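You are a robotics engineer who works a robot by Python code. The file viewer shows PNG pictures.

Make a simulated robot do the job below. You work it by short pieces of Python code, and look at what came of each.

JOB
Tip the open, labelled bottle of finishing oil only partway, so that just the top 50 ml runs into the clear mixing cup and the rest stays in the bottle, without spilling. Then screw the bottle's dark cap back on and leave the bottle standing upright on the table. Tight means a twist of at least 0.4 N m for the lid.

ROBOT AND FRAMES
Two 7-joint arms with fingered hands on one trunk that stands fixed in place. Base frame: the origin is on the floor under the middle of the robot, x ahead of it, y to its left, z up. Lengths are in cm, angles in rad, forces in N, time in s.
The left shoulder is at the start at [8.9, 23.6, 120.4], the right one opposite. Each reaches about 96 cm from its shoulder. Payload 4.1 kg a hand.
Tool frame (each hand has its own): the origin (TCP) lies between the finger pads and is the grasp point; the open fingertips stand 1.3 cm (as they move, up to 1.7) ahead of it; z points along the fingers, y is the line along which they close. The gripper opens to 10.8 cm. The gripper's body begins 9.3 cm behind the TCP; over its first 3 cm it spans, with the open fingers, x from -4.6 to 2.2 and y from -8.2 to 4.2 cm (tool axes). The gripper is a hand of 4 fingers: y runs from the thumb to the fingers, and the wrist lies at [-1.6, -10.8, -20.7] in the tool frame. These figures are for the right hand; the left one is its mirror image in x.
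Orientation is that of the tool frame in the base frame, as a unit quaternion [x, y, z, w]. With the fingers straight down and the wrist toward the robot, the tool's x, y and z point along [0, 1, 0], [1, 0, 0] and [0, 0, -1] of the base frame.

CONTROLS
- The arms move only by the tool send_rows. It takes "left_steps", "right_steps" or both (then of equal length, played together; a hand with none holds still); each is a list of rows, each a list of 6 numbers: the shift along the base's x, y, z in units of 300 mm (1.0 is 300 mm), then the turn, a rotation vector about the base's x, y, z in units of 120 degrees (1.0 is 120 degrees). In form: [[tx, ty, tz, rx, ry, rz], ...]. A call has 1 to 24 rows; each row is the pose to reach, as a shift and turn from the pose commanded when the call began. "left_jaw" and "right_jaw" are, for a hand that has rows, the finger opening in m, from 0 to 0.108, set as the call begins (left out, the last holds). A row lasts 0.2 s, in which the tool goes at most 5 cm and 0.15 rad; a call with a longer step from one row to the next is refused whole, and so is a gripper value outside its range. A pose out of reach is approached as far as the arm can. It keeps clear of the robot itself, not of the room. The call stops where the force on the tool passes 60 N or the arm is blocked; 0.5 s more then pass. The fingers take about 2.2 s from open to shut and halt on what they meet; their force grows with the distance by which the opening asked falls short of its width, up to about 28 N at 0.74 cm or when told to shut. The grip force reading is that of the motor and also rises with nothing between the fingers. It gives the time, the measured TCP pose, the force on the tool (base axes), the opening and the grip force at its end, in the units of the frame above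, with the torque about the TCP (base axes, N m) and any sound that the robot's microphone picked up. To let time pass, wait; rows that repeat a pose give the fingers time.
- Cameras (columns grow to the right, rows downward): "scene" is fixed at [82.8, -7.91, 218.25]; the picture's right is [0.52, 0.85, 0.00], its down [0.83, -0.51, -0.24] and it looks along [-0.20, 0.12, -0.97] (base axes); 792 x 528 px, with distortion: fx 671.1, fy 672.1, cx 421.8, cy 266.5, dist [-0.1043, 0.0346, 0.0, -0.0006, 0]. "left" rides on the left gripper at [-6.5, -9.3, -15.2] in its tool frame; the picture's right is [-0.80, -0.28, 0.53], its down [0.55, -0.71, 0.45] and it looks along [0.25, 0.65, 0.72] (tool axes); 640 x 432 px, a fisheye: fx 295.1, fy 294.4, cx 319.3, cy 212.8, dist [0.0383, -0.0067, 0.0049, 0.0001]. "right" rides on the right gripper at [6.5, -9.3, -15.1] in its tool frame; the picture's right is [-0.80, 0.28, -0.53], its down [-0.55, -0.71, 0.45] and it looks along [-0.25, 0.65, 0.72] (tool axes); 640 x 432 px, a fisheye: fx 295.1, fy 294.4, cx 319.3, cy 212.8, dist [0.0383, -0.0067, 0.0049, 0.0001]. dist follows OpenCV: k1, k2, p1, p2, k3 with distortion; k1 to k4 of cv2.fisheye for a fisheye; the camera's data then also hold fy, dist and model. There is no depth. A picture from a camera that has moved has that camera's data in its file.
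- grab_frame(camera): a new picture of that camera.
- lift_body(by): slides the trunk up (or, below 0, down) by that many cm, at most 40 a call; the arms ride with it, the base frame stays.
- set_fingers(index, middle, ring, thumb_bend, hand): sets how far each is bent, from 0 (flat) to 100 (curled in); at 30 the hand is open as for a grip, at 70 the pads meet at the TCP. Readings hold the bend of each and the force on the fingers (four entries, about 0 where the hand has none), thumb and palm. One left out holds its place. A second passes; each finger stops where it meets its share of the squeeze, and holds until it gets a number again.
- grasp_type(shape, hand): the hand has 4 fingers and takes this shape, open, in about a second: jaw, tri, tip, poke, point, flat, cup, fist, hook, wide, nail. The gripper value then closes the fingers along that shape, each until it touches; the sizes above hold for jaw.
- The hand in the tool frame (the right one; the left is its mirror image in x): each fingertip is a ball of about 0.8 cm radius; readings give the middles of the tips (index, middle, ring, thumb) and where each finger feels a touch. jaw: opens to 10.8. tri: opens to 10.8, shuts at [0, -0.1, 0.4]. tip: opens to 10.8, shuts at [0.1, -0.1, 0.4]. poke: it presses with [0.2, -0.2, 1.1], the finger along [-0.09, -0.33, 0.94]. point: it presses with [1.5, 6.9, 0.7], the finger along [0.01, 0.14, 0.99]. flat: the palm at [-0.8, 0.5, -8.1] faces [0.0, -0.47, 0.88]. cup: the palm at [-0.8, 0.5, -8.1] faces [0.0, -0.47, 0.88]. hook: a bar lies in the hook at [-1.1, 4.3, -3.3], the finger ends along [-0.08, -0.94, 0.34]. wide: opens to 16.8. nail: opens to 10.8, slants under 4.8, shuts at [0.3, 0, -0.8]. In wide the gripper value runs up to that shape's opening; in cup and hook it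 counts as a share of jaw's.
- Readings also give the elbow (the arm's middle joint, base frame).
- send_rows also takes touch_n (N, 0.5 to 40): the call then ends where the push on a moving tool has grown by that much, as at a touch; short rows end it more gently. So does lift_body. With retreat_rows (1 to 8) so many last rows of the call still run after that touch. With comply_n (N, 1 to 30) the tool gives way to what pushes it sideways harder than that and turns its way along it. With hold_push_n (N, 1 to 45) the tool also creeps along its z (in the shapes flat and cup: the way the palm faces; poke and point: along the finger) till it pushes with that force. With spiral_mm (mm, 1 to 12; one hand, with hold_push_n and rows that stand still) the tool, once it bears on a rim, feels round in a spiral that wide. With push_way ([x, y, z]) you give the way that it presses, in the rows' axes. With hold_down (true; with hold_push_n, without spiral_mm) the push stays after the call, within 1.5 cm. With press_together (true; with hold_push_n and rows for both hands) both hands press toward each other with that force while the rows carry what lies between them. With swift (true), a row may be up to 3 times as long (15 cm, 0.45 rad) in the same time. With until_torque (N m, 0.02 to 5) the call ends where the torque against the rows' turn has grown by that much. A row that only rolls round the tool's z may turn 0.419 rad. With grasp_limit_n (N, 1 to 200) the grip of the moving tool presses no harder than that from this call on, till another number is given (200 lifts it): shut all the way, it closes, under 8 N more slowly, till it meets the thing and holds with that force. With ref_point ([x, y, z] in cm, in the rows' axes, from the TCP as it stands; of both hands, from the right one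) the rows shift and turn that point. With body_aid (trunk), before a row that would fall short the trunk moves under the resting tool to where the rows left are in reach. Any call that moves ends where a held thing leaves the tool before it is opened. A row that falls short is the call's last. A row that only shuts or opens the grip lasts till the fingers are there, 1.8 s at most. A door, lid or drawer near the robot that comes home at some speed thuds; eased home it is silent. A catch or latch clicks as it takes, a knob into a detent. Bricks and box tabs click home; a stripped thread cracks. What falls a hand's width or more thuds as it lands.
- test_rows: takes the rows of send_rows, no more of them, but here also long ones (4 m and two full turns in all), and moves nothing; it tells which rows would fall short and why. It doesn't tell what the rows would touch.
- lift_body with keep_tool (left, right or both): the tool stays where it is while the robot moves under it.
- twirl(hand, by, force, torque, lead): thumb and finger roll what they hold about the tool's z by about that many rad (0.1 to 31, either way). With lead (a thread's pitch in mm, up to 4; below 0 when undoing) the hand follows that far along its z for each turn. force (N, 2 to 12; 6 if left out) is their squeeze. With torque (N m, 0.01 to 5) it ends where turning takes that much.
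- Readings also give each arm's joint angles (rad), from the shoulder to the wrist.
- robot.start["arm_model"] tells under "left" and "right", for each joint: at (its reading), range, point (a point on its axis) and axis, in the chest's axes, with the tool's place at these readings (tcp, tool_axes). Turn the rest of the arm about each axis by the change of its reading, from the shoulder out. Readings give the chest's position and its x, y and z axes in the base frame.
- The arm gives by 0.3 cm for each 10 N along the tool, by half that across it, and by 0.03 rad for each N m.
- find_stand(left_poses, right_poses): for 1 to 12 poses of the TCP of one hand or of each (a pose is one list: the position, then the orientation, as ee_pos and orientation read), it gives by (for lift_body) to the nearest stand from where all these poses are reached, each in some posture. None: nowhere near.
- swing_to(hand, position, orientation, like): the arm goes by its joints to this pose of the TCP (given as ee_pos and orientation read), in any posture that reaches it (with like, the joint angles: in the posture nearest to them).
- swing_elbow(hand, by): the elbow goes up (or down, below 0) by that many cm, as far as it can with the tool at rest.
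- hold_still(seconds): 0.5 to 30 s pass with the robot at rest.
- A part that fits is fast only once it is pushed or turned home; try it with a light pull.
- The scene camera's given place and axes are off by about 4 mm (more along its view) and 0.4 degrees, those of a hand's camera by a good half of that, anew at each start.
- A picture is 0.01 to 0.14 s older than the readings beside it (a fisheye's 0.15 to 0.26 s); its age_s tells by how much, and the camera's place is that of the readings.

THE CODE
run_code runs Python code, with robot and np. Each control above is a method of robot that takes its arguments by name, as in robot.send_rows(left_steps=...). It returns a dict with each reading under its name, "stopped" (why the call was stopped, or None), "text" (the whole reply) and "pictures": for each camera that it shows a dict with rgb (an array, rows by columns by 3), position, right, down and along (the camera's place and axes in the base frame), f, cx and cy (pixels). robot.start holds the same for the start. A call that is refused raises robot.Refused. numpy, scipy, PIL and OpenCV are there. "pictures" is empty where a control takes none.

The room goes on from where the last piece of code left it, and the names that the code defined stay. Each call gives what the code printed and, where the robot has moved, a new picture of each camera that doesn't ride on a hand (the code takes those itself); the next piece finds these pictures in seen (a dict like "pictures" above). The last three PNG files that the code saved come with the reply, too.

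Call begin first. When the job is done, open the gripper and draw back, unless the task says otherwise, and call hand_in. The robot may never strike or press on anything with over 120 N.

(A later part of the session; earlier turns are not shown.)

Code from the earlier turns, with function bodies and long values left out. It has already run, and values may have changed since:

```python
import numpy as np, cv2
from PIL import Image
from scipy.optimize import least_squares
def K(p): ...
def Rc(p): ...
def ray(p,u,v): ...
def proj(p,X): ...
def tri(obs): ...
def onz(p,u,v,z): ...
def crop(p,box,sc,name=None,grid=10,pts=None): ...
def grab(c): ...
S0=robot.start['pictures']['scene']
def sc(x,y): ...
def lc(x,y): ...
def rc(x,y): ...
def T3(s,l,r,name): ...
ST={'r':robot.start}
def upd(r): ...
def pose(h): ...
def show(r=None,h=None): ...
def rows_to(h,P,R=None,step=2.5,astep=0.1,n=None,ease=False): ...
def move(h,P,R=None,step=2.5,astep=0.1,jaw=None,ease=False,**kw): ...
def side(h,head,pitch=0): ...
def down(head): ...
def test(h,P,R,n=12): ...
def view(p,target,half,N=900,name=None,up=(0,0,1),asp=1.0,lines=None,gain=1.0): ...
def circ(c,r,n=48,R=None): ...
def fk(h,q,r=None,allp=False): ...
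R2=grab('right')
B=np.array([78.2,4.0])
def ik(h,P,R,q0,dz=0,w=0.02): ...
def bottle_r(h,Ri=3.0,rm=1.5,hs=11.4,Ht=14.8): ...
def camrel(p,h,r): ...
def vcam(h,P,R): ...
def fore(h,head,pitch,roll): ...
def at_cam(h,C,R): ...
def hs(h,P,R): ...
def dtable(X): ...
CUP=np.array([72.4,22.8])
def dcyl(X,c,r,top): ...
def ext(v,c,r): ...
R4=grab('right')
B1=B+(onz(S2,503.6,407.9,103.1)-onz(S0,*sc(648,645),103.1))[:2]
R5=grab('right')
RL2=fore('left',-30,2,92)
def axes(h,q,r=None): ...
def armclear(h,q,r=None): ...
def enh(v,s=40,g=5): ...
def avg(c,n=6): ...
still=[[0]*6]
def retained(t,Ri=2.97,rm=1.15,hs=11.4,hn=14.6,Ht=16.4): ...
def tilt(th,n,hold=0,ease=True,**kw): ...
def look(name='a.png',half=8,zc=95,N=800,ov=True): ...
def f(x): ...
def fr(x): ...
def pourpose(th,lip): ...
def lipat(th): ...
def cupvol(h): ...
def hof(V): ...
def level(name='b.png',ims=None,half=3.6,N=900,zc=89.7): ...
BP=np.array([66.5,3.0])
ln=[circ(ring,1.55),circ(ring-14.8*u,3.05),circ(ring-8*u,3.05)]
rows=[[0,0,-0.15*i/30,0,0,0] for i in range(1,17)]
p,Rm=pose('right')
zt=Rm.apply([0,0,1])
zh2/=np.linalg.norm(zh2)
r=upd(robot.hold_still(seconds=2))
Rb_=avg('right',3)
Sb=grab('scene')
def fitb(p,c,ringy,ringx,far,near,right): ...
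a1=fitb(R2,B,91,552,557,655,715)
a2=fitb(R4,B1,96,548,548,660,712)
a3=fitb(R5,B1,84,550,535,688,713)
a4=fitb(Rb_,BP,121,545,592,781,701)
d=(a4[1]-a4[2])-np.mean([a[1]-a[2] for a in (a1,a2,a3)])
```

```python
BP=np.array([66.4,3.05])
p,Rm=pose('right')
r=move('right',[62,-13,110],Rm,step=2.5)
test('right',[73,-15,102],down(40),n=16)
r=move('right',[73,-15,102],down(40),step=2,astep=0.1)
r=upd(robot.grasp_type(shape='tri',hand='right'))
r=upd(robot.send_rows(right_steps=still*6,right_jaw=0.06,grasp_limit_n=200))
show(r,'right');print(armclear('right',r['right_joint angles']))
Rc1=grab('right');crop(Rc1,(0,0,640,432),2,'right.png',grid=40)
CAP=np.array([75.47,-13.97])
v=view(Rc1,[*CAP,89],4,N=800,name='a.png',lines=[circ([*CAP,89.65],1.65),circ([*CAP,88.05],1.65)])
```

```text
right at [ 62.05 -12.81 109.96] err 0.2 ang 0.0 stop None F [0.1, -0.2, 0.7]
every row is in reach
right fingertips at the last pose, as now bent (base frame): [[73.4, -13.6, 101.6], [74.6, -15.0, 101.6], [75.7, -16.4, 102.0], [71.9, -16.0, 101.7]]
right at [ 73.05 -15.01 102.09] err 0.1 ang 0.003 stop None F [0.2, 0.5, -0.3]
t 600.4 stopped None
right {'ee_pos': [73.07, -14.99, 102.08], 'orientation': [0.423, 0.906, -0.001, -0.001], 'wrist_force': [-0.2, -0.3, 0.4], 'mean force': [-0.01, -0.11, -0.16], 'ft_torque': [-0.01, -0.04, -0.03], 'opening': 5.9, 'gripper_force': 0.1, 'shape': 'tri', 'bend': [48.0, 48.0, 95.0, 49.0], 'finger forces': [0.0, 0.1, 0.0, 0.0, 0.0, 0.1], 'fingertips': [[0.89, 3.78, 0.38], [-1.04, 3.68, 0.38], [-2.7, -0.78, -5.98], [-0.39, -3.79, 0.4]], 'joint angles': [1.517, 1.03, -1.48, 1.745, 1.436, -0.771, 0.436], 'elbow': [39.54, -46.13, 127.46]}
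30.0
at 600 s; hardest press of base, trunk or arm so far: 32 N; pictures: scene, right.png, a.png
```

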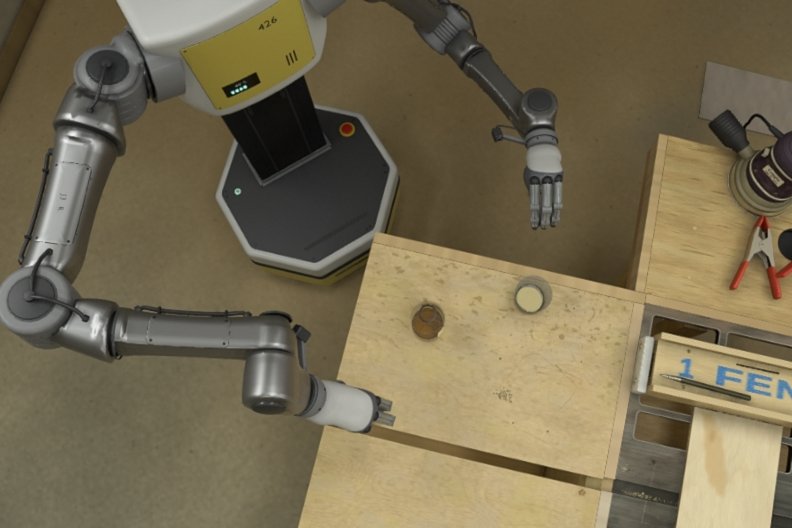

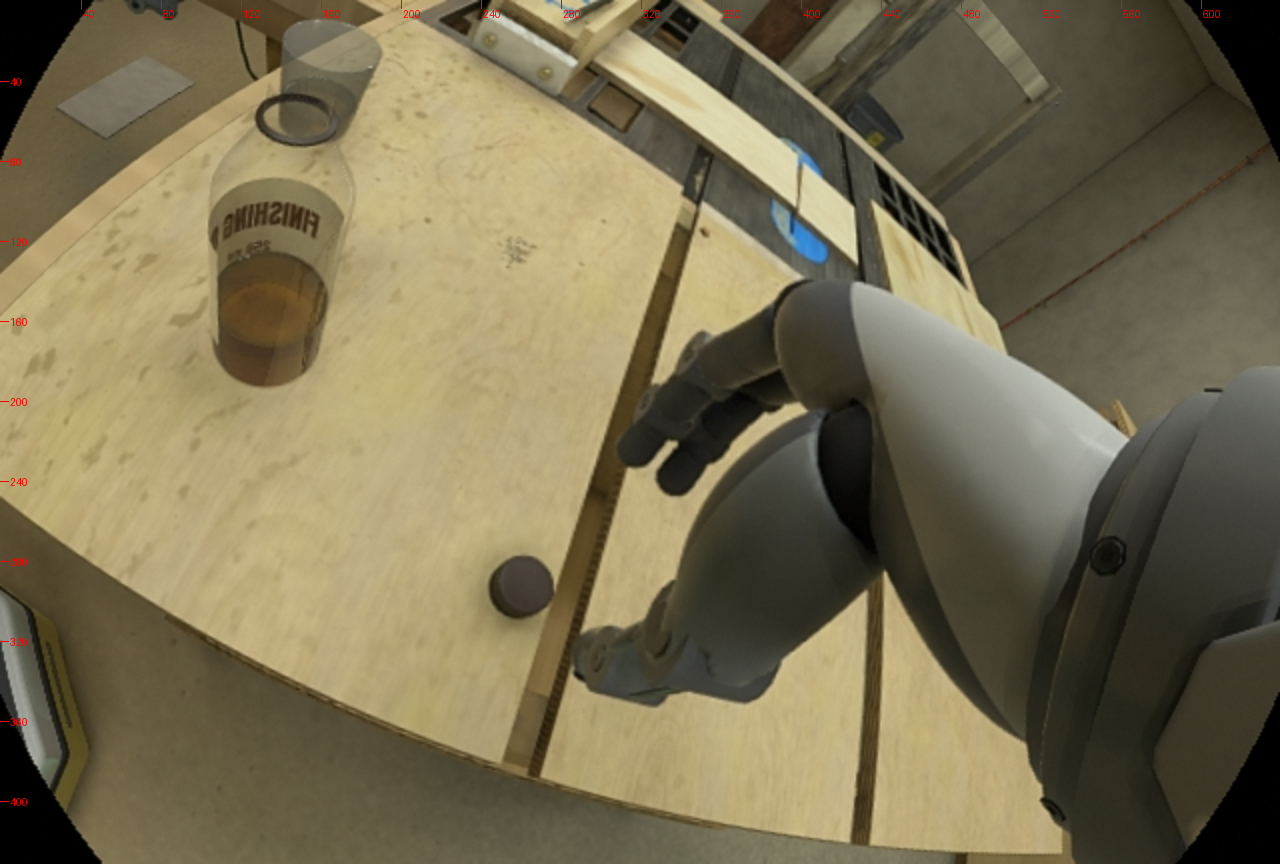

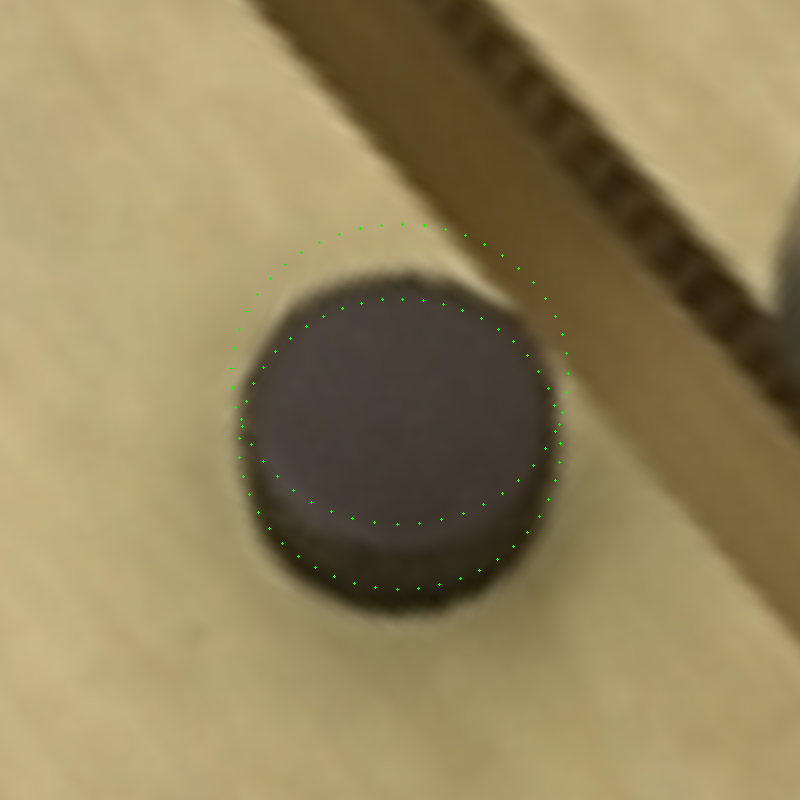

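```python
def darkfit(p,c,z0,z1,r0=1.57,half=3,N=600,thr=None,excl=None):
    v=view(p,[*c,(z0+z1)/2],half,N=N);g=v['rgb'].astype(float).mean(2)
    return v,g
vc1=v
r=move('right',[75.2,-14.1,94.5],down(42),step=1.5)
r=upd(robot.hold_still(seconds=1))
Rc2=grab('right')
CAP=np.array([75.15,-14.15])
vc2=view(Rc2,[*CAP,89],4,N=800,name='a.png',lines=[circ([*CAP,89.6],1.57),circ([*CAP,88.05],1.57)])
Lc=avg('left',3);vl=view(Lc,[*CAP,91],6,N=800,name='b.png',lines=[circ([*CAP,89.6],1.57),circ([*CAP,88.05],1.57)])
```

```text
right at [ 75.21 -14.12  94.42] err 0.08 ang 0.003 stop None F [0.4, 0.3, -0.1]
at 603 s; hardest press of base, trunk or arm so far: 32 N; pictures: scene, a.png, b.png
```

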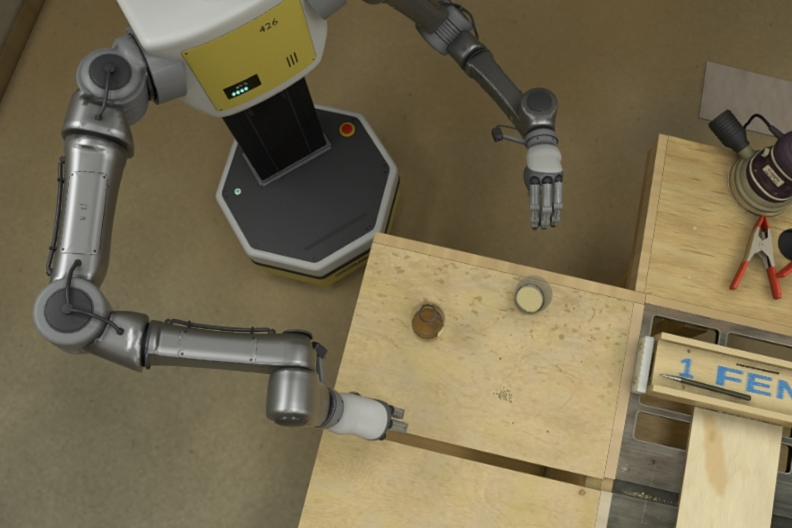

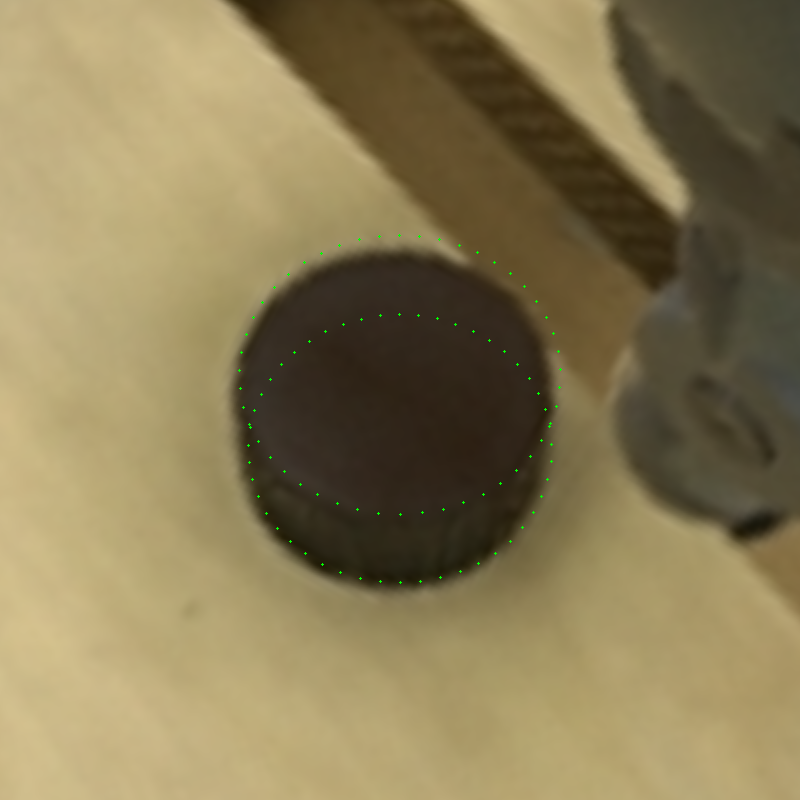

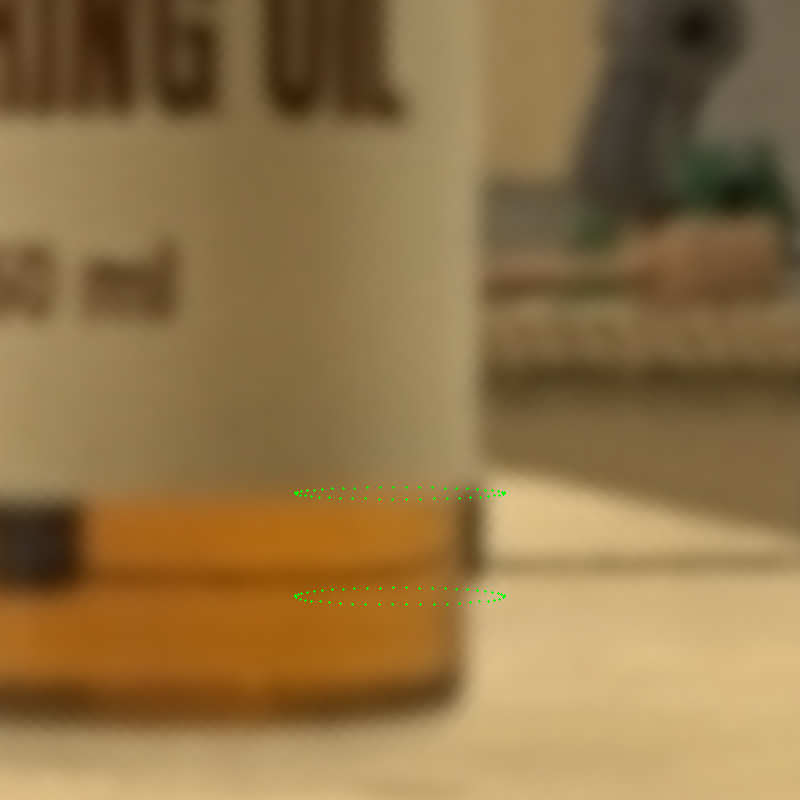

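```python
CAP=np.array([75.1,-14.12])
r=move('right',[*CAP,91.0],down(42),step=1,jaw=0.052)
r=move('right',[*CAP,89.45],down(42),step=0.3,touch_n=3)
r=upd(robot.hold_still(seconds=0.5));print(r['right_ee_pos'],r['right_mean force'],r['right_finger forces'])
Rc3=grab('right')
r=upd(robot.send_rows(right_steps=still*10,right_jaw=0.0,grasp_limit_n=5))
show(r,'right')
r=upd(robot.send_rows(right_steps=still*5,right_jaw=0.0,grasp_limit_n=14))
show(r,'right')
Rc4=grab('right')
ln=[circ([*CAP,89.55],1.57),circ([*CAP,88.05],1.57)]
Image.fromarray(np.hstack([np.array(view(p,[*CAP,89],5,N=800,lines=ln,gain=1.5)['I']) for p in (Rc3,Rc4)])).save('a.png')
```

```text
right at [ 74.94 -14.18  91.05] err 0.18 ang 0.008 stop None F [0.9, -0.8, -1.1]
right at [ 75.19 -14.16  89.42] err 0.1 ang 0.005 stop None F [0.6, 0.0, 0.2]
[75.19, -14.15, 89.42] [0.11, 0.11, 0.18] [0.0, 0.0, 0.0, 0.0, 0.0, 0.1]
t 610.0 stopped None
Traceback (most recent call last):
  File "code55", line 8, in <module>
    show(r,'right')
    ~~~~^^^^^^^^^^^
  File "code4", line 12, in show
    print(hh,{k[len(hh)+1:]:(np.round(v,3).tolist() if not isinstance(v,(str,dict)) else v) for k,v in r.items() if k.startswith(hh+'_') and v is not None})
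                             ~~~~~~~~^^^^^
ValueError: setting an array element with a sequence. The requested array has an inhomogeneous shape after 1 dimensions. The detected shape was (4,) + inhomogeneous part.
at 610 s; hardest press of base, trunk or arm so far: 32 N; pictures: scene
```

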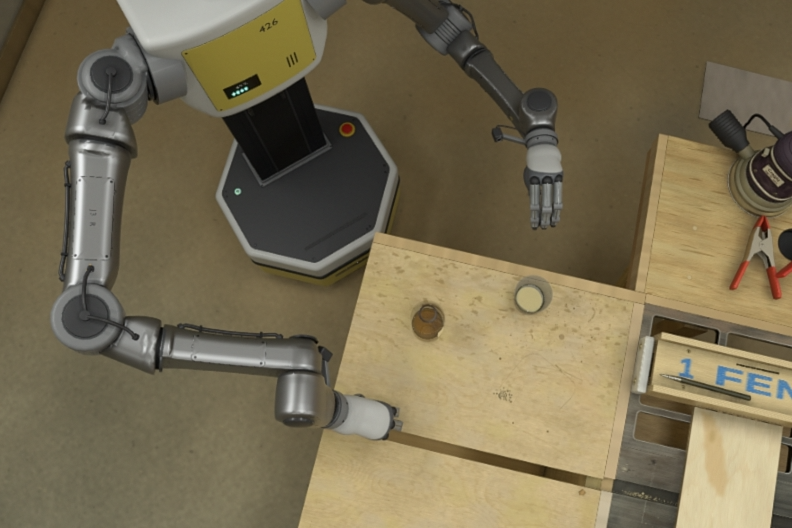

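```python
def show(r=None,h=None):
    r=r or ST['r']
    print('t',r['clock'],'stopped',r['stopped'])
    for hh in ([h] if h else ['left','right']):
        print(hh,{k[len(hh)+1:]:v for k,v in r.items() if k.startswith(hh+'_')})
    ex={k:v for k,v in r.items() if not k.startswith(('left_','right_')) and k not in('stopped','text','clock','pictures','chest axes','chest position','trunk travel left (down, up)')}
    if ex: print('extra',ex)
show(r,'right')
r=upd(robot.send_rows(right_steps=still*5,right_jaw=0.0,grasp_limit_n=12))
show(r,'right')
Rc4=grab('right')
ln=[circ([*CAP,89.55],1.57),circ([*CAP,88.05],1.57)]
Image.fromarray(np.hstack([np.array(view(p,[*CAP,89],5,N=800,lines=ln,gain=1.5)['I']) for p in (Rc3,Rc4)])).save('a.png')
```

```text
t 610.0 stopped None
right {'ee_pos': [75.19, -14.15, 89.44], 'orientation': [0.407, 0.913, -0.001, -0.002], 'wrist_force': [-0.1, 0.2, 0.3], 'mean force': [-0.14, 0.01, 0.21], 'ft_torque': [0.02, 0.01, 0.03], 'opening': 2.27, 'gripper_force': 4.5, 'shape': 'tri', 'bend': [62.0, 63.0, 100.0, 59.0], 'finger forces': [2.9, 2.8, 0.0, 0.0, 5.2, 0.1], 'fingertips': [[0.87, 1.75, 0.51], [-1.0, 1.72, 0.58], [-2.71, -0.64, -6.92], [-0.18, -2.44, 0.29]], 'touch': [[0.7, 1.15, 0.39], [-0.71, 1.17, 0.41], None, [0.0, -1.74, 0.2]], 'joint angles': [1.365, 0.888, -1.541, 1.581, 1.332, -0.62, 0.38], 'elbow': [42.12, -43.31, 119.84]}
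extra {"right joints allow a turn about the tool's z of": [2.618, -1.222], 'hardest press of base, trunk or arm so far': '32 N'}
t 611.5 stopped None
right {'ee_pos': [75.19, -14.16, 89.42], 'orientation': [0.407, 0.913, -0.001, -0.002], 'wrist_force': [0.4, -0.1, 0.3], 'mean force': [0.02, 0.16, 0.01], 'ft_torque': [-0.01, 0.03, 0.0], 'opening': 2.1, 'gripper_force': 12.1, 'shape': 'tri', 'bend': [63.0, 63.0, 100.0, 60.0], 'finger forces': [5.8, 5.5, 0.0, 0.0, 12.0, 0.0], 'fingertips': [[1.03, 1.65, 0.41], [-0.99, 1.68, 0.37], [-2.76, -0.4, -7.07], [-0.05, -2.26, 0.3]], 'touch': [[0.77, 1.15, 0.34], [-0.8, 1.21, 0.41], None, [-0.12, -1.76, 0.21]], 'joint angles': [1.365, 0.888, -1.541, 1.581, 1.332, -0.62, 0.38], 'elbow': [42.12, -43.31, 119.84]}
extra {"right joints allow a turn about the tool's z of": [2.618, -1.222], 'hardest press of base, trunk or arm so far': '32 N'}
at 611 s; hardest press of base, trunk or arm so far: 32 N; pictures: scene, a.png
```

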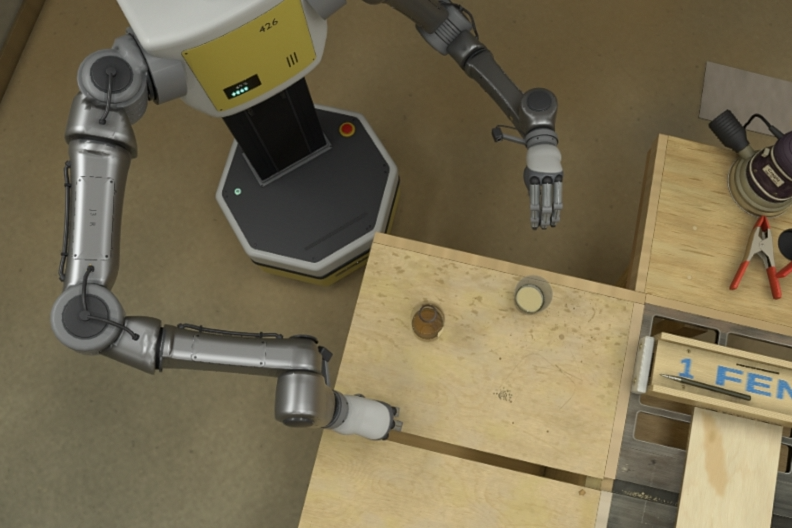

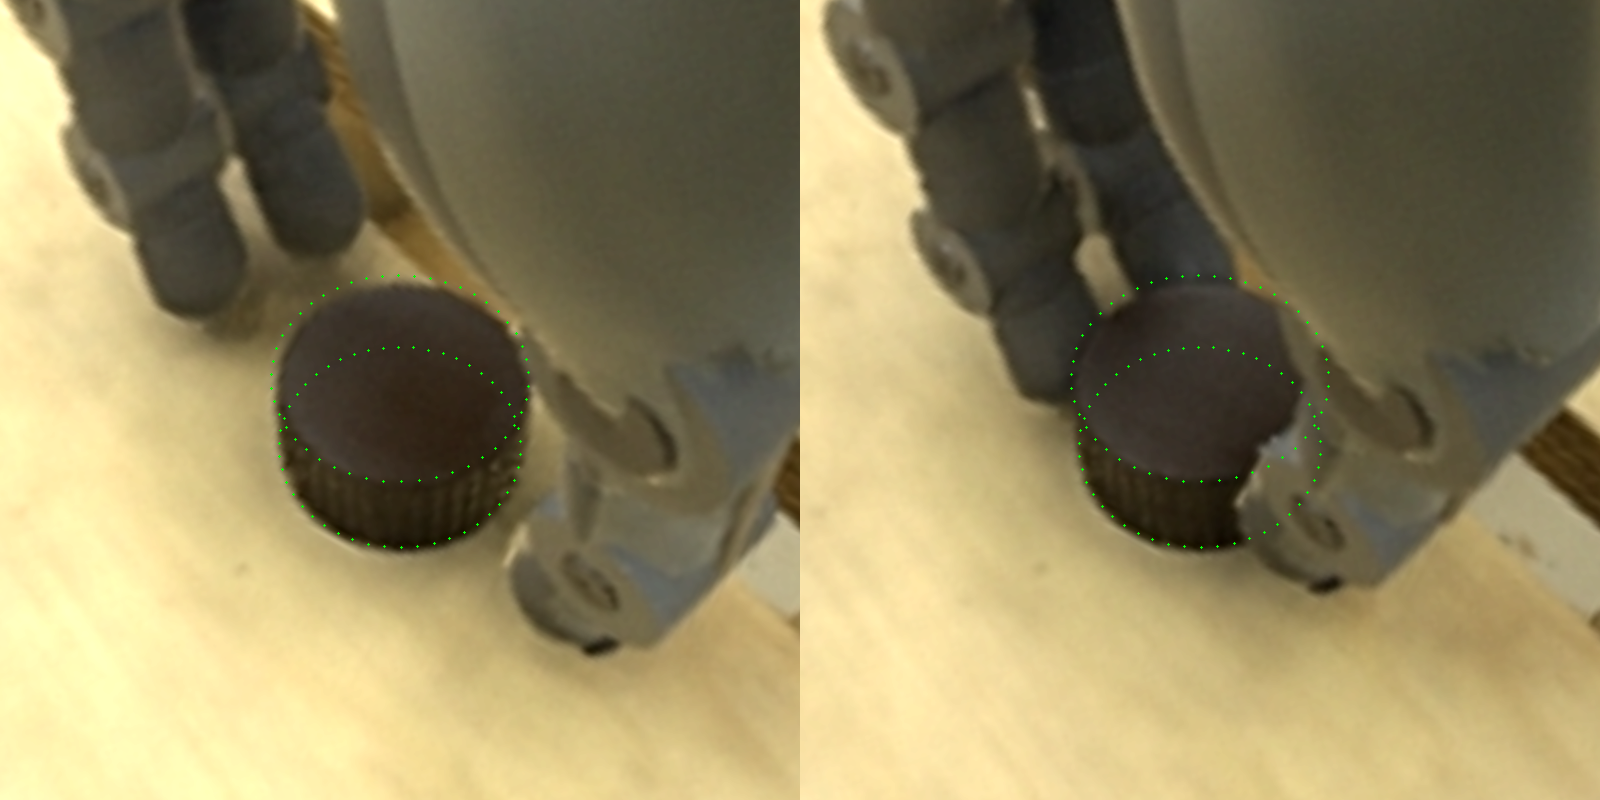

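```python
Pc,Rcp=pose('right')
r=move('right',Pc+[0,0,3],Rcp,step=0.7)
r=move('right',[71,-15,111],down(42),step=2.5)
show(r,'right')
Rc5=grab('right')
p,Rm=pose('right');cap_t=np.array([0.0,-0.12,1.37])
c=p+Rm.apply(cap_t);view(Rc5,c+[0,0,0.8],5,N=700,lines=[circ(c,1.57),circ(c+[0,0,1.5],1.57)],gain=1.5,name='a.png')
Hl=-62;Rl=side('left',Hl,15);zl=np.array([np.cos(np.radians(Hl)),np.sin(np.radians(Hl)),0])
Pl=np.array([*BP,95.3])+1.3*zl
q=np.array(r['left_joint angles'])
for P in [Pl-16*zl+[0,0,8],Pl-9*zl+[0,0,1],Pl-4*zl,Pl]:
    q,e,pts=ik('left',P,Rl,q);X,rr=hs('left',P,Rl);print(P.round(1),q.round(2),round(e,2),armclear('left',q),(dcyl(X,CUP,3.6,95.1)-rr).min().round(1),pts[3].round(0),pts[5].round(0))
test('left',Pl-16*zl+[0,0,8],Rl,n=16)
```

```text
right at [ 75.2  -14.18  92.32] err 0.1 ang 0.0 stop None F [-0.2, 0.0, -0.4]
right at [ 70.88 -14.98 111.1 ] err 0.16 ang 0.003 stop None F [0.2, -0.7, -0.1]
t 615.1 stopped None
right {'ee_pos': [70.88, -14.98, 111.1], 'orientation': [0.406, 0.914, 0.0, -0.001], 'wrist_force': [0.2, -0.7, -0.1], 'ft_torque': [0.0, -0.02, -0.02], 'opening': 2.12, 'gripper_force': 11.3, 'shape': 'tri', 'bend': [63.0, 63.0, 100.0, 59.0], 'finger forces': [6.5, 5.6, 0.1, 0.1, 11.9, 0.0], 'fingertips': [[1.03, 1.65, 0.41], [-0.99, 1.68, 0.37], [-2.76, -0.4, -7.07], [-0.08, -2.23, 0.37]], 'touch': [[0.77, 1.21, 0.42], [-0.82, 1.28, 0.33], None, [-0.07, -1.71, 0.18]], 'joint angles': [1.648, 1.098, -1.415, 1.787, 1.613, -0.894, 0.363], 'elbow': [37.98, -46.72, 131.92]}
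extra {"right joints allow a turn about the tool's z of": [3.142, -1.745], 'hardest press of base, trunk or arm so far': '32 N'}
[ 59.5  16.  103.3] [ 0.21  0.77 -0.48  2.32  0.08 -0.79  2.14] 0.0 20.6 8.8 [17. 49. 93.] [ 40.  29. 107.]
[62.8  9.8 96.3] [ 0.23  0.54 -0.59  2.1  -0.09 -0.7   2.09] 0.0 11.2 4.9 [19. 42. 88.] [ 44.  23. 100.]
[65.1  5.4 95.3] [ 0.3   0.43 -0.63  1.99 -0.15 -0.71  2.09] 0.0 6.7 5.7 [21. 37. 86.] [46. 18. 99.]
[67.   1.9 95.3] [ 0.36  0.35 -0.65  1.9  -0.19 -0.72  2.09] 0.0 4.2 7.6 [23. 34. 86.] [48. 15. 99.]
every row is in reach
left fingertips at the last pose, as now bent (base frame): [[60.6, 16.0, 103.9], [60.3, 16.5, 102.2], [60.0, 17.2, 100.6], [58.6, 15.3, 103.3]]
at 615 s; hardest press of base, trunk or arm so far: 32 N; pictures: scene, a.png
```

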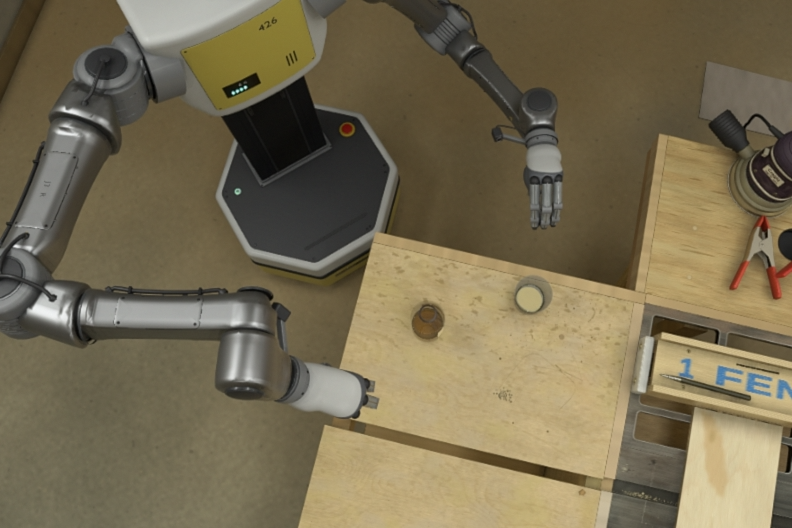

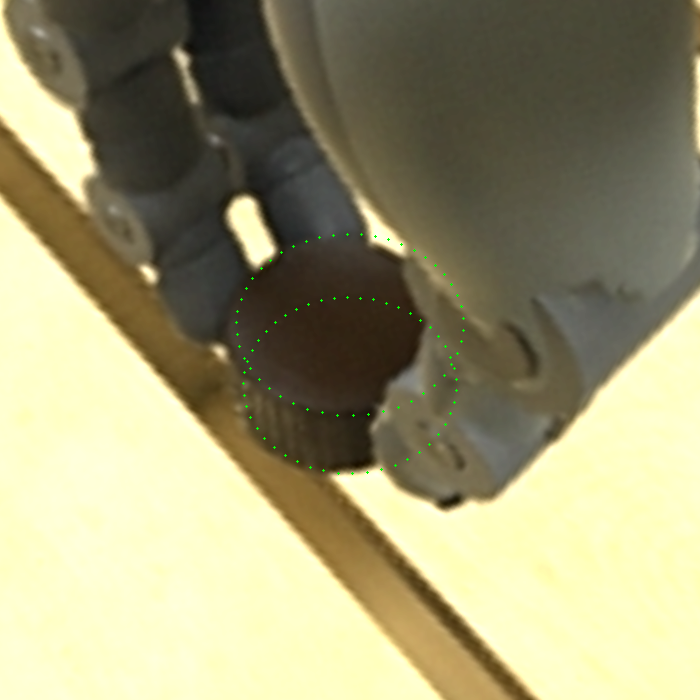

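```python
r=move('left',[58,29,103],RL2,step=2.5)
r=move('left',Pl-16*zl+[0,0,8],Rl,step=2,astep=0.1,jaw=0.108)
print(r['left_joint angles'],armclear('left',r['left_joint angles']))
r=move('left',Pl-9*zl+[0,0,1],Rl,step=1.5)
r=upd(robot.hold_still(seconds=1.5))
show(r,'left');print(armclear('left',r['left_joint angles']))
Ld=grab('left')
v=view(Ld,[*BP,96],11,N=1000,name='a.png',lines=[circ([*BP,88.1],3.05),circ([*BP,102.95],1.55)])
```

```text
left at [ 57.78  28.98 102.99] err 0.22 ang 0.008 stop None F [-0.3, -0.6, 0.4]
left at [ 59.65  16.14 103.33] err 0.19 ang 0.007 stop None F [0.7, 0.6, 0.1]
[0.339, 1.042, -0.726, 2.292, -0.182, -0.698, 2.616] 21.0
left at [62.66  9.78 96.2 ] err 0.17 ang 0.006 stop None F [0.4, 0.5, 0.4]
t 624.4 stopped None
left {'ee_pos': [62.67, 9.78, 96.2], 'orientation': [0.406, 0.68, -0.313, 0.525], 'wrist_force': [-0.3, 0.3, -0.5], 'mean force': [0.1, -0.06, -0.12], 'ft_torque': [-0.02, 0.03, 0.01], 'opening': 10.74, 'gripper_force': 0.1, 'shape': 'jaw', 'bend': [30.0, 30.0, 30.0, 30.0], 'finger forces': [0.0, 0.1, 0.0, 0.1, 0.1, 0.0], 'fingertips': [[-0.77, 6.21, 0.49], [0.97, 6.16, 0.37], [2.86, 6.22, 0.12], [0.65, -6.08, 0.22]], 'joint angles': [0.368, 0.784, -0.831, 2.077, -0.347, -0.684, 2.588], 'elbow': [22.5, 48.28, 93.83]}
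extra {'hardest press of base, trunk or arm so far': '32 N'}
11.7
at 624 s; hardest press of base, trunk or arm so far: 32 N; pictures: scene, a.png
```

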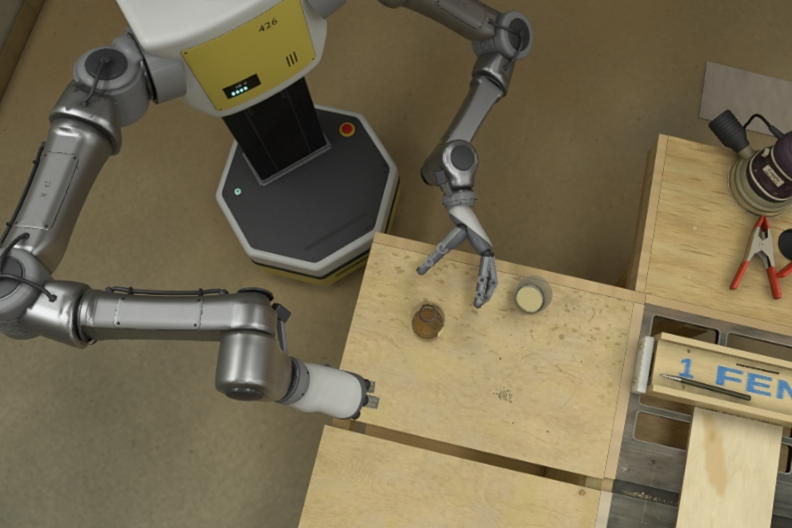

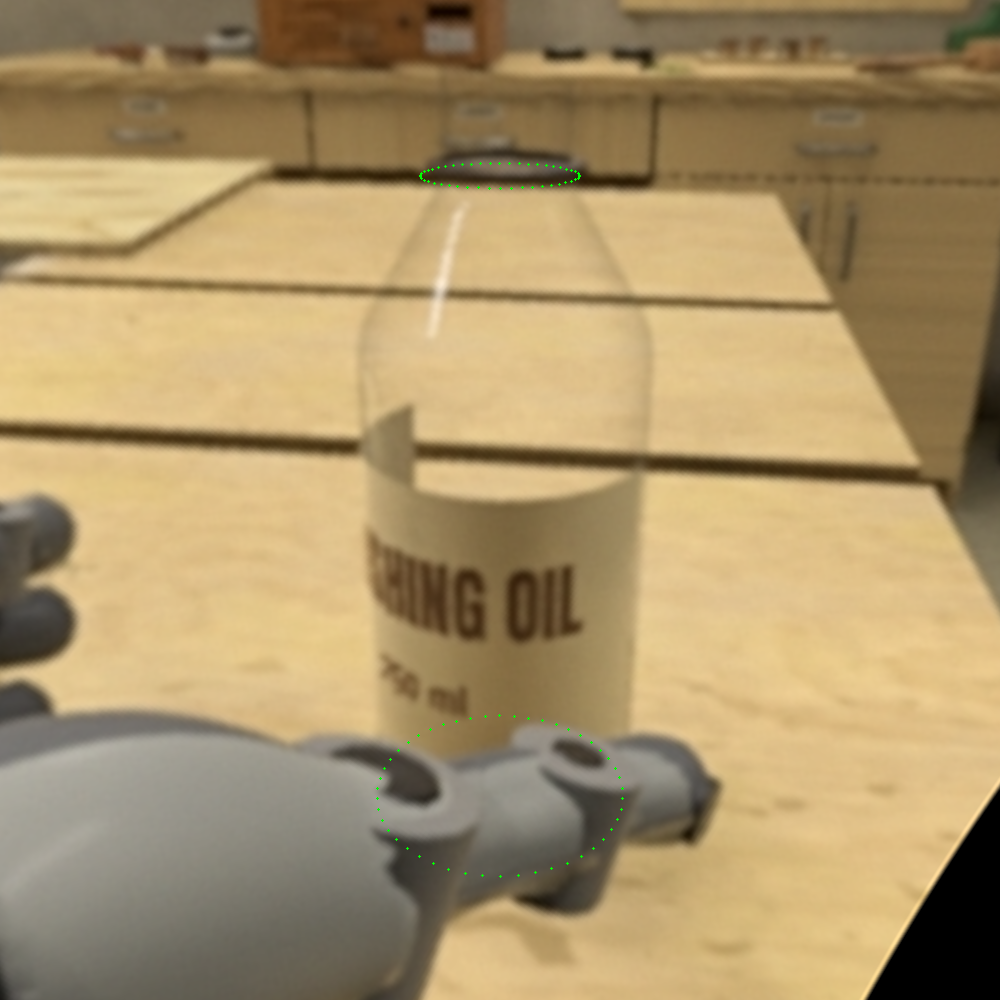

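```python
r=move('left',Pl,Rl,step=0.8,touch_n=3)
print(armclear('left',r['left_joint angles']))
r=upd(robot.send_rows(left_steps=still*3,left_jaw=0.075))
r=upd(robot.send_rows(left_steps=still*10,left_jaw=0.0,grasp_limit_n=5))
show(r,'left')
r=upd(robot.send_rows(left_steps=still*8,left_jaw=0.0,grasp_limit_n=22))
show(r,'left')
Le=grab('left');Se=grab('scene');Re=grab('right')
ln=[circ([*BP,88.1],3.05),circ([*BP,102.95],1.55)]
Image.fromarray(np.hstack([np.array(view(p,[*BP,96],11,N=850,lines=ln)['I']) for p in (Le,Re)])).save('a.png')
crop(Se,(390,280,470,360),10,'b.png')
```

```text
left at [67.19  1.86 95.34] err 0.19 ang 0.008 stop None F [-0.5, 0.4, 0.3]
4.0
t 633.5 stopped None
left {'ee_pos': [67.17, 1.89, 95.32], 'orientation': [0.41, 0.682, -0.312, 0.519], 'wrist_force': [0.9, 0.4, 0.5], 'mean force': [0.04, -0.01, 0.14], 'ft_torque': [0.06, 0.05, 0.02], 'opening': 4.69, 'gripper_force': 4.5, 'shape': 'jaw', 'bend': [57.0, 55.0, 51.0, 51.0], 'finger forces': [2.9, 2.1, 0.0, 0.1, 5.1, 0.0], 'fingertips': [[-0.92, 2.5, 0.42], [0.96, 2.86, 0.43], [2.7, 3.27, 0.0], [0.47, -3.78, 0.16]], 'touch': [[-0.73, 2.05, 0.13], [1.15, 2.32, 0.17], None, [0.39, -3.34, -0.36]], 'joint angles': [0.511, 0.581, -0.901, 1.904, -0.34, -0.747, 2.539], 'elbow': [28.18, 40.91, 91.86]}
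extra {"left joints allow a turn about the tool's z of": [5.934, -1.92], 'hardest press of base, trunk or arm so far': '32 N'}
t 635.6 stopped None
left {'ee_pos': [67.18, 1.89, 95.33], 'orientation': [0.41, 0.682, -0.312, 0.519], 'wrist_force': [0.5, 0.5, -0.2], 'mean force': [-0.04, -0.17, -0.21], 'ft_torque': [0.01, 0.01, 0.01], 'opening': 4.28, 'gripper_force': 22.2, 'shape': 'jaw', 'bend': [58.0, 56.0, 53.0, 54.0], 'finger forces': [12.8, 7.1, 3.1, 0.0, 21.9, 0.0], 'fingertips': [[-0.77, 2.35, 0.36], [0.89, 2.67, 0.37], [2.76, 3.24, 0.01], [0.28, -3.6, 0.3]], 'touch': [[-0.86, 2.03, 0.16], [0.92, 2.32, 0.17], [2.76, 2.66, -0.14], [0.46, -3.29, -0.58]], 'joint angles': [0.511, 0.581, -0.901, 1.902, -0.342, -0.745, 2.539], 'elbow': [28.18, 40.91, 91.86]}
extra {"left joints allow a turn about the tool's z of": [5.934, -1.92], 'hardest press of base, trunk or arm so far': '32 N'}
at 636 s; hardest press of base, trunk or arm so far: 32 N; pictures: scene, a.png, b.png
```

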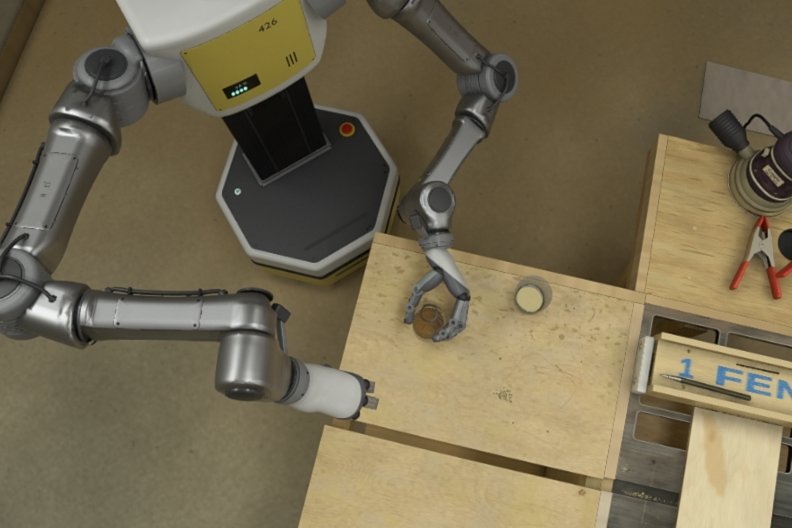

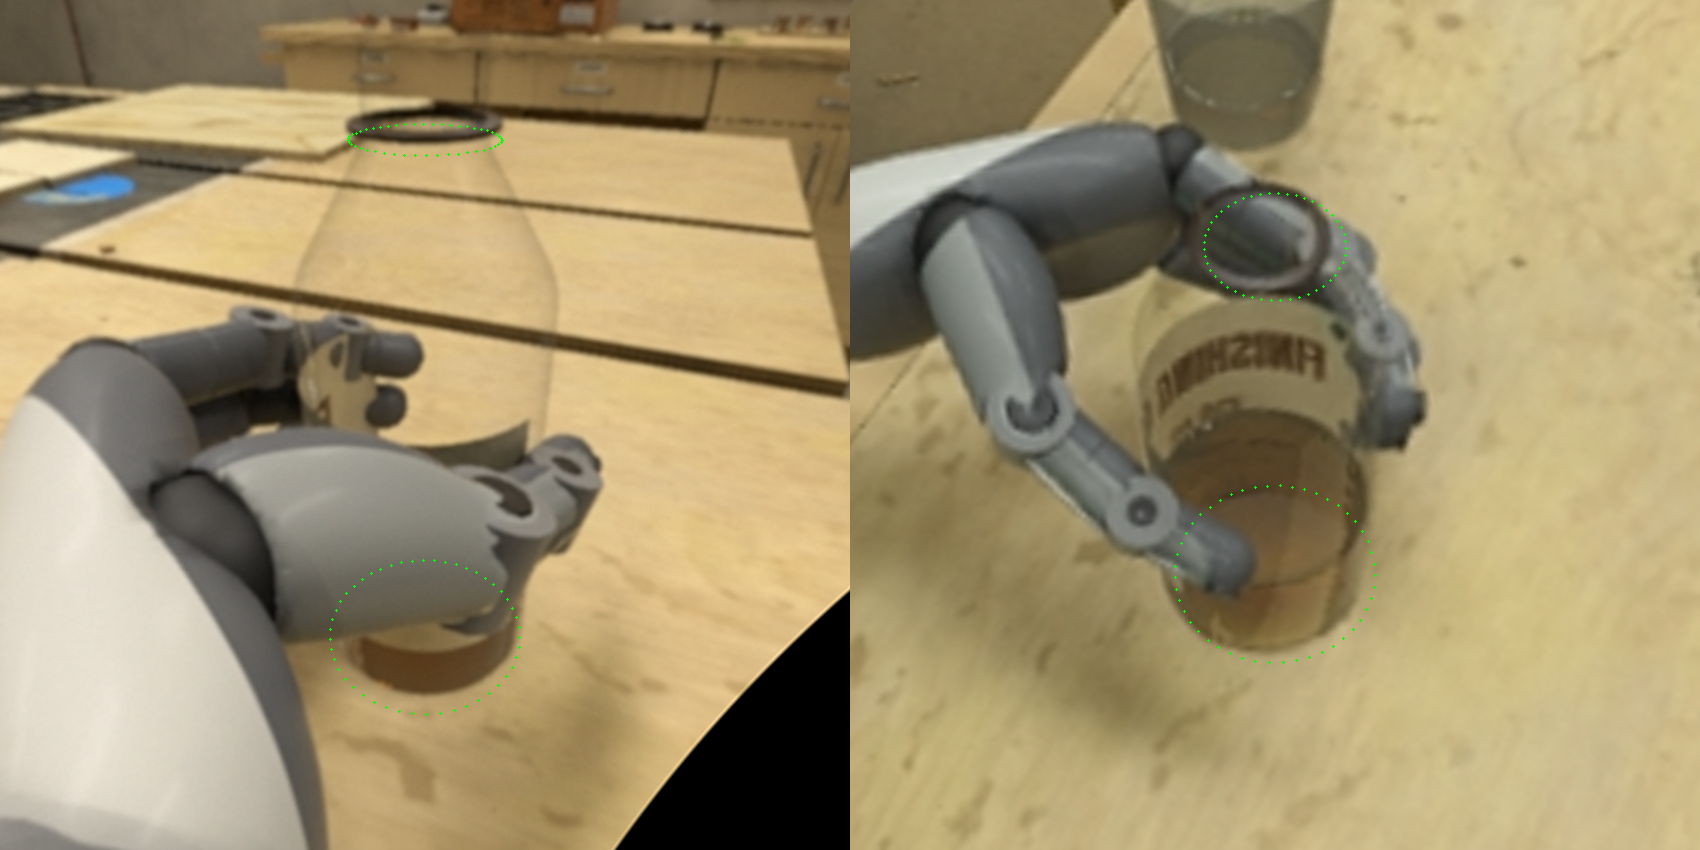

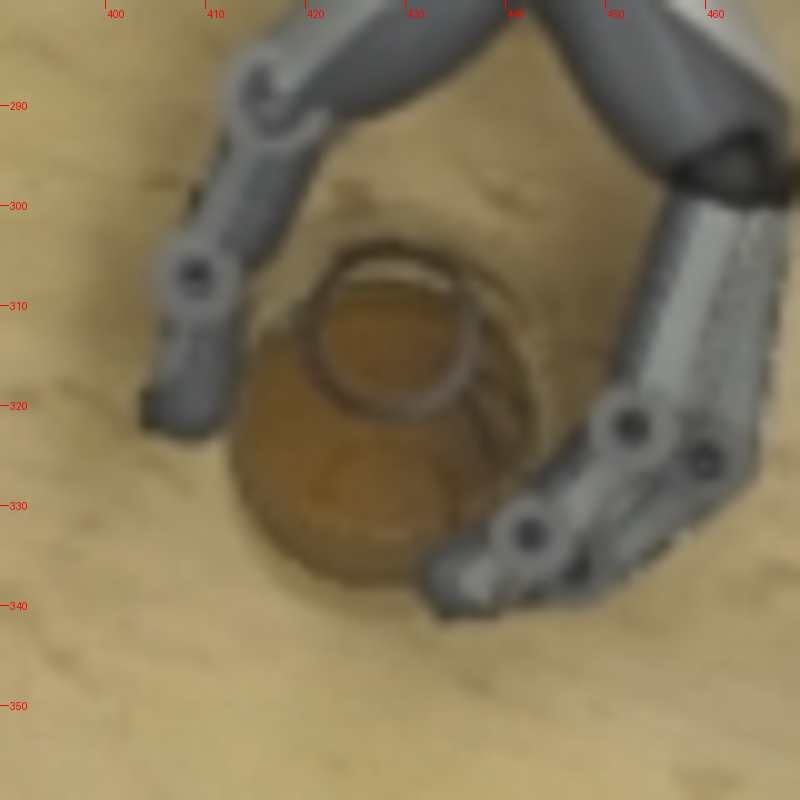

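```python
NK=np.array([66.25,3.2])
def capP(yaw,z,c=None):
    c=NK if c is None else c
    o=down(yaw).apply(cap_t);return np.array([c[0]-o[0],c[1]-o[1],z])
test('right',capP(95,110),down(95))
r=move('right',capP(95,110),down(95),step=2,astep=0.08)
r=move('right',capP(95,107.0),down(95),step=0.7)
r=upd(robot.hold_still(seconds=1))
show(r,'right')
def capview(name='a.png',zc=104.6,half=3.6,N=850,ov=True):
    a=avg('right',2);b=avg('left',2);p,Rm=pose('right');c=p+Rm.apply(cap_t)
    ln=[circ([*NK,102.95],1.55),circ(c,1.57),circ(c+[0,0,1.5],1.57),circ([*NK,104.65],1.25,24)] if ov else None
    va=view(a,[*NK,zc],half,N=N,lines=ln,gain=1.3);vb=view(b,[*NK,zc],half,N=N,lines=ln,gain=1.3)
    Image.fromarray(np.hstack([np.array(va['I']),np.array(vb['I'])])).save(name);print(a['position'],b['position']);return va,vb
va,vb=capview()
```

```text
every row is in reach
right fingertips at the last pose, as now bent (base frame): [[65.0, 4.9, 109.5], [67.0, 5.1, 109.5], [68.9, 3.1, 117.1], [66.5, 1.1, 109.7]]
right at [ 66.26   3.31 109.91] err 0.09 ang 0.004 stop None F [-0.1, 0.0, 0.2]
right at [ 66.18   3.21 107.06] err 0.14 ang 0.004 stop None F [0.2, -0.1, -0.6]
t 641.0 stopped None
right {'ee_pos': [66.19, 3.23, 107.06], 'orientation': [-0.044, 0.999, 0.002, -0.001], 'wrist_force': [0.3, 0.8, -0.3], 'mean force': [-0.12, -0.14, -0.05], 'ft_torque': [0.01, 0.02, 0.04], 'opening': 2.12, 'gripper_force': 11.9, 'shape': 'tri', 'bend': [63.0, 63.0, 100.0, 59.0], 'finger forces': [7.1, 6.9, 0.0, 0.1, 12.9, 0.1], 'fingertips': [[0.91, 1.72, 0.5], [-0.92, 1.7, 0.47], [-2.76, -0.4, -7.07], [-0.08, -2.23, 0.37]], 'touch': [[0.7, 1.31, 0.44], [-0.71, 1.16, 0.39], None, [-0.1, -1.72, 0.21]], 'joint angles': [1.58, 0.672, -1.194, 1.482, 2.012, -1.121, -0.579], 'elbow': [45.67, -33.64,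 126.06]}
extra {'hardest press of base, trunk or arm so far': '32 N'}
[ 60.38  -6.52 122.14] [ 53.02   8.89 105.61]
at 641 s; hardest press of base, trunk or arm so far: 32 N; pictures: scene, a.png
```

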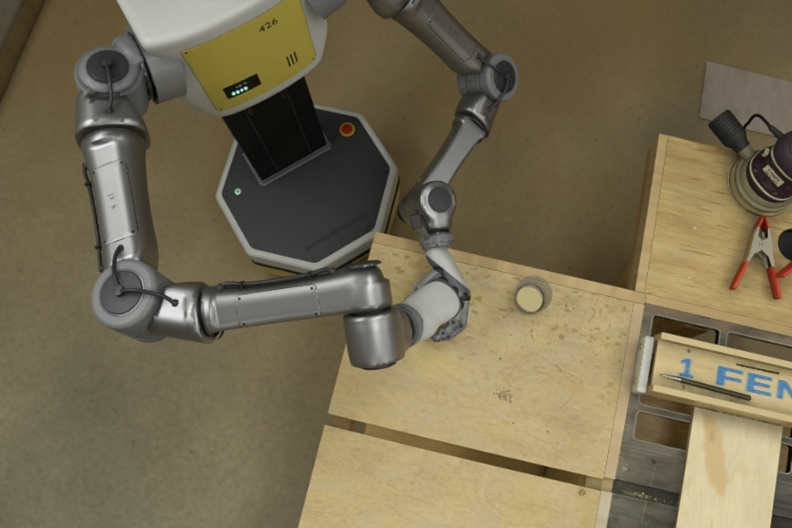

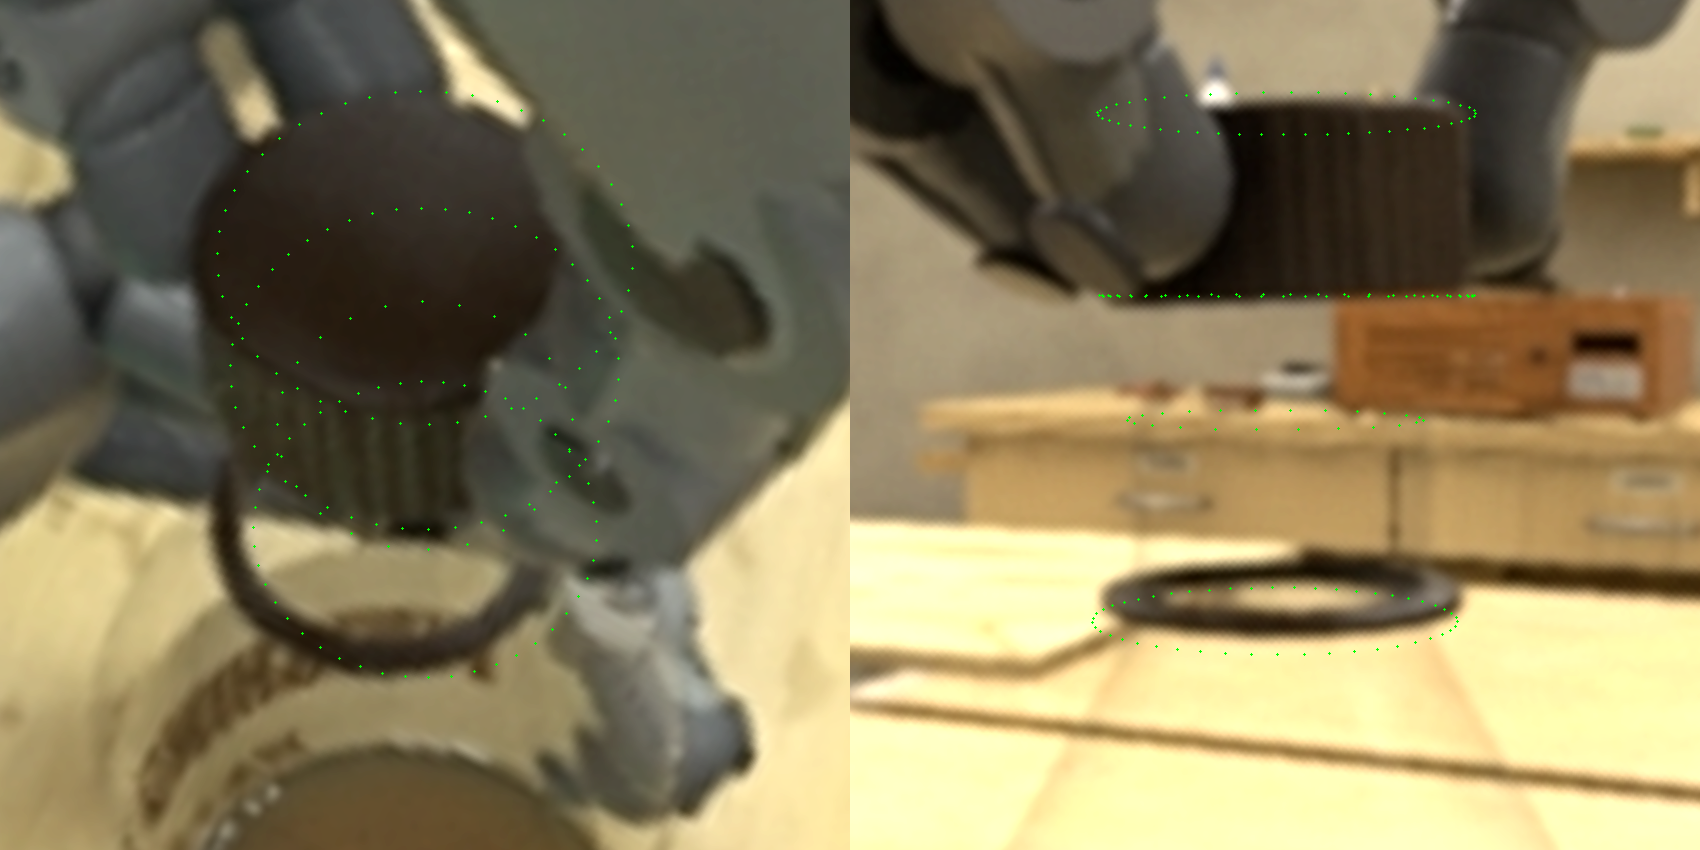

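```python
p,Rm=pose('right');c=p+Rm.apply(cap_t)
rv=np.radians(1.4)*np.array([0.92,-0.39,0]);sh=np.array([-0.16,0.13,-0.7])
rows=[list(np.r_[sh*s/30,rv*s/(2*np.pi/3)]) for s in (0.25,0.5,0.75,1,1)]
r=upd(robot.send_rows(right_steps=rows,ref_point=list(c-p)))
r=upd(robot.hold_still(seconds=0.5));print(r['right_ee_pos'],r['right_mean force'])
va,vb=capview(ov=False)
```

```text
[65.95, 3.31, 106.38] [-0.04, 0.41, -0.26]
[ 59.9   -6.75 121.27] [ 53.01   8.88 105.63]
at 643 s; hardest press of base, trunk or arm so far: 32 N; pictures: scene, a.png
```

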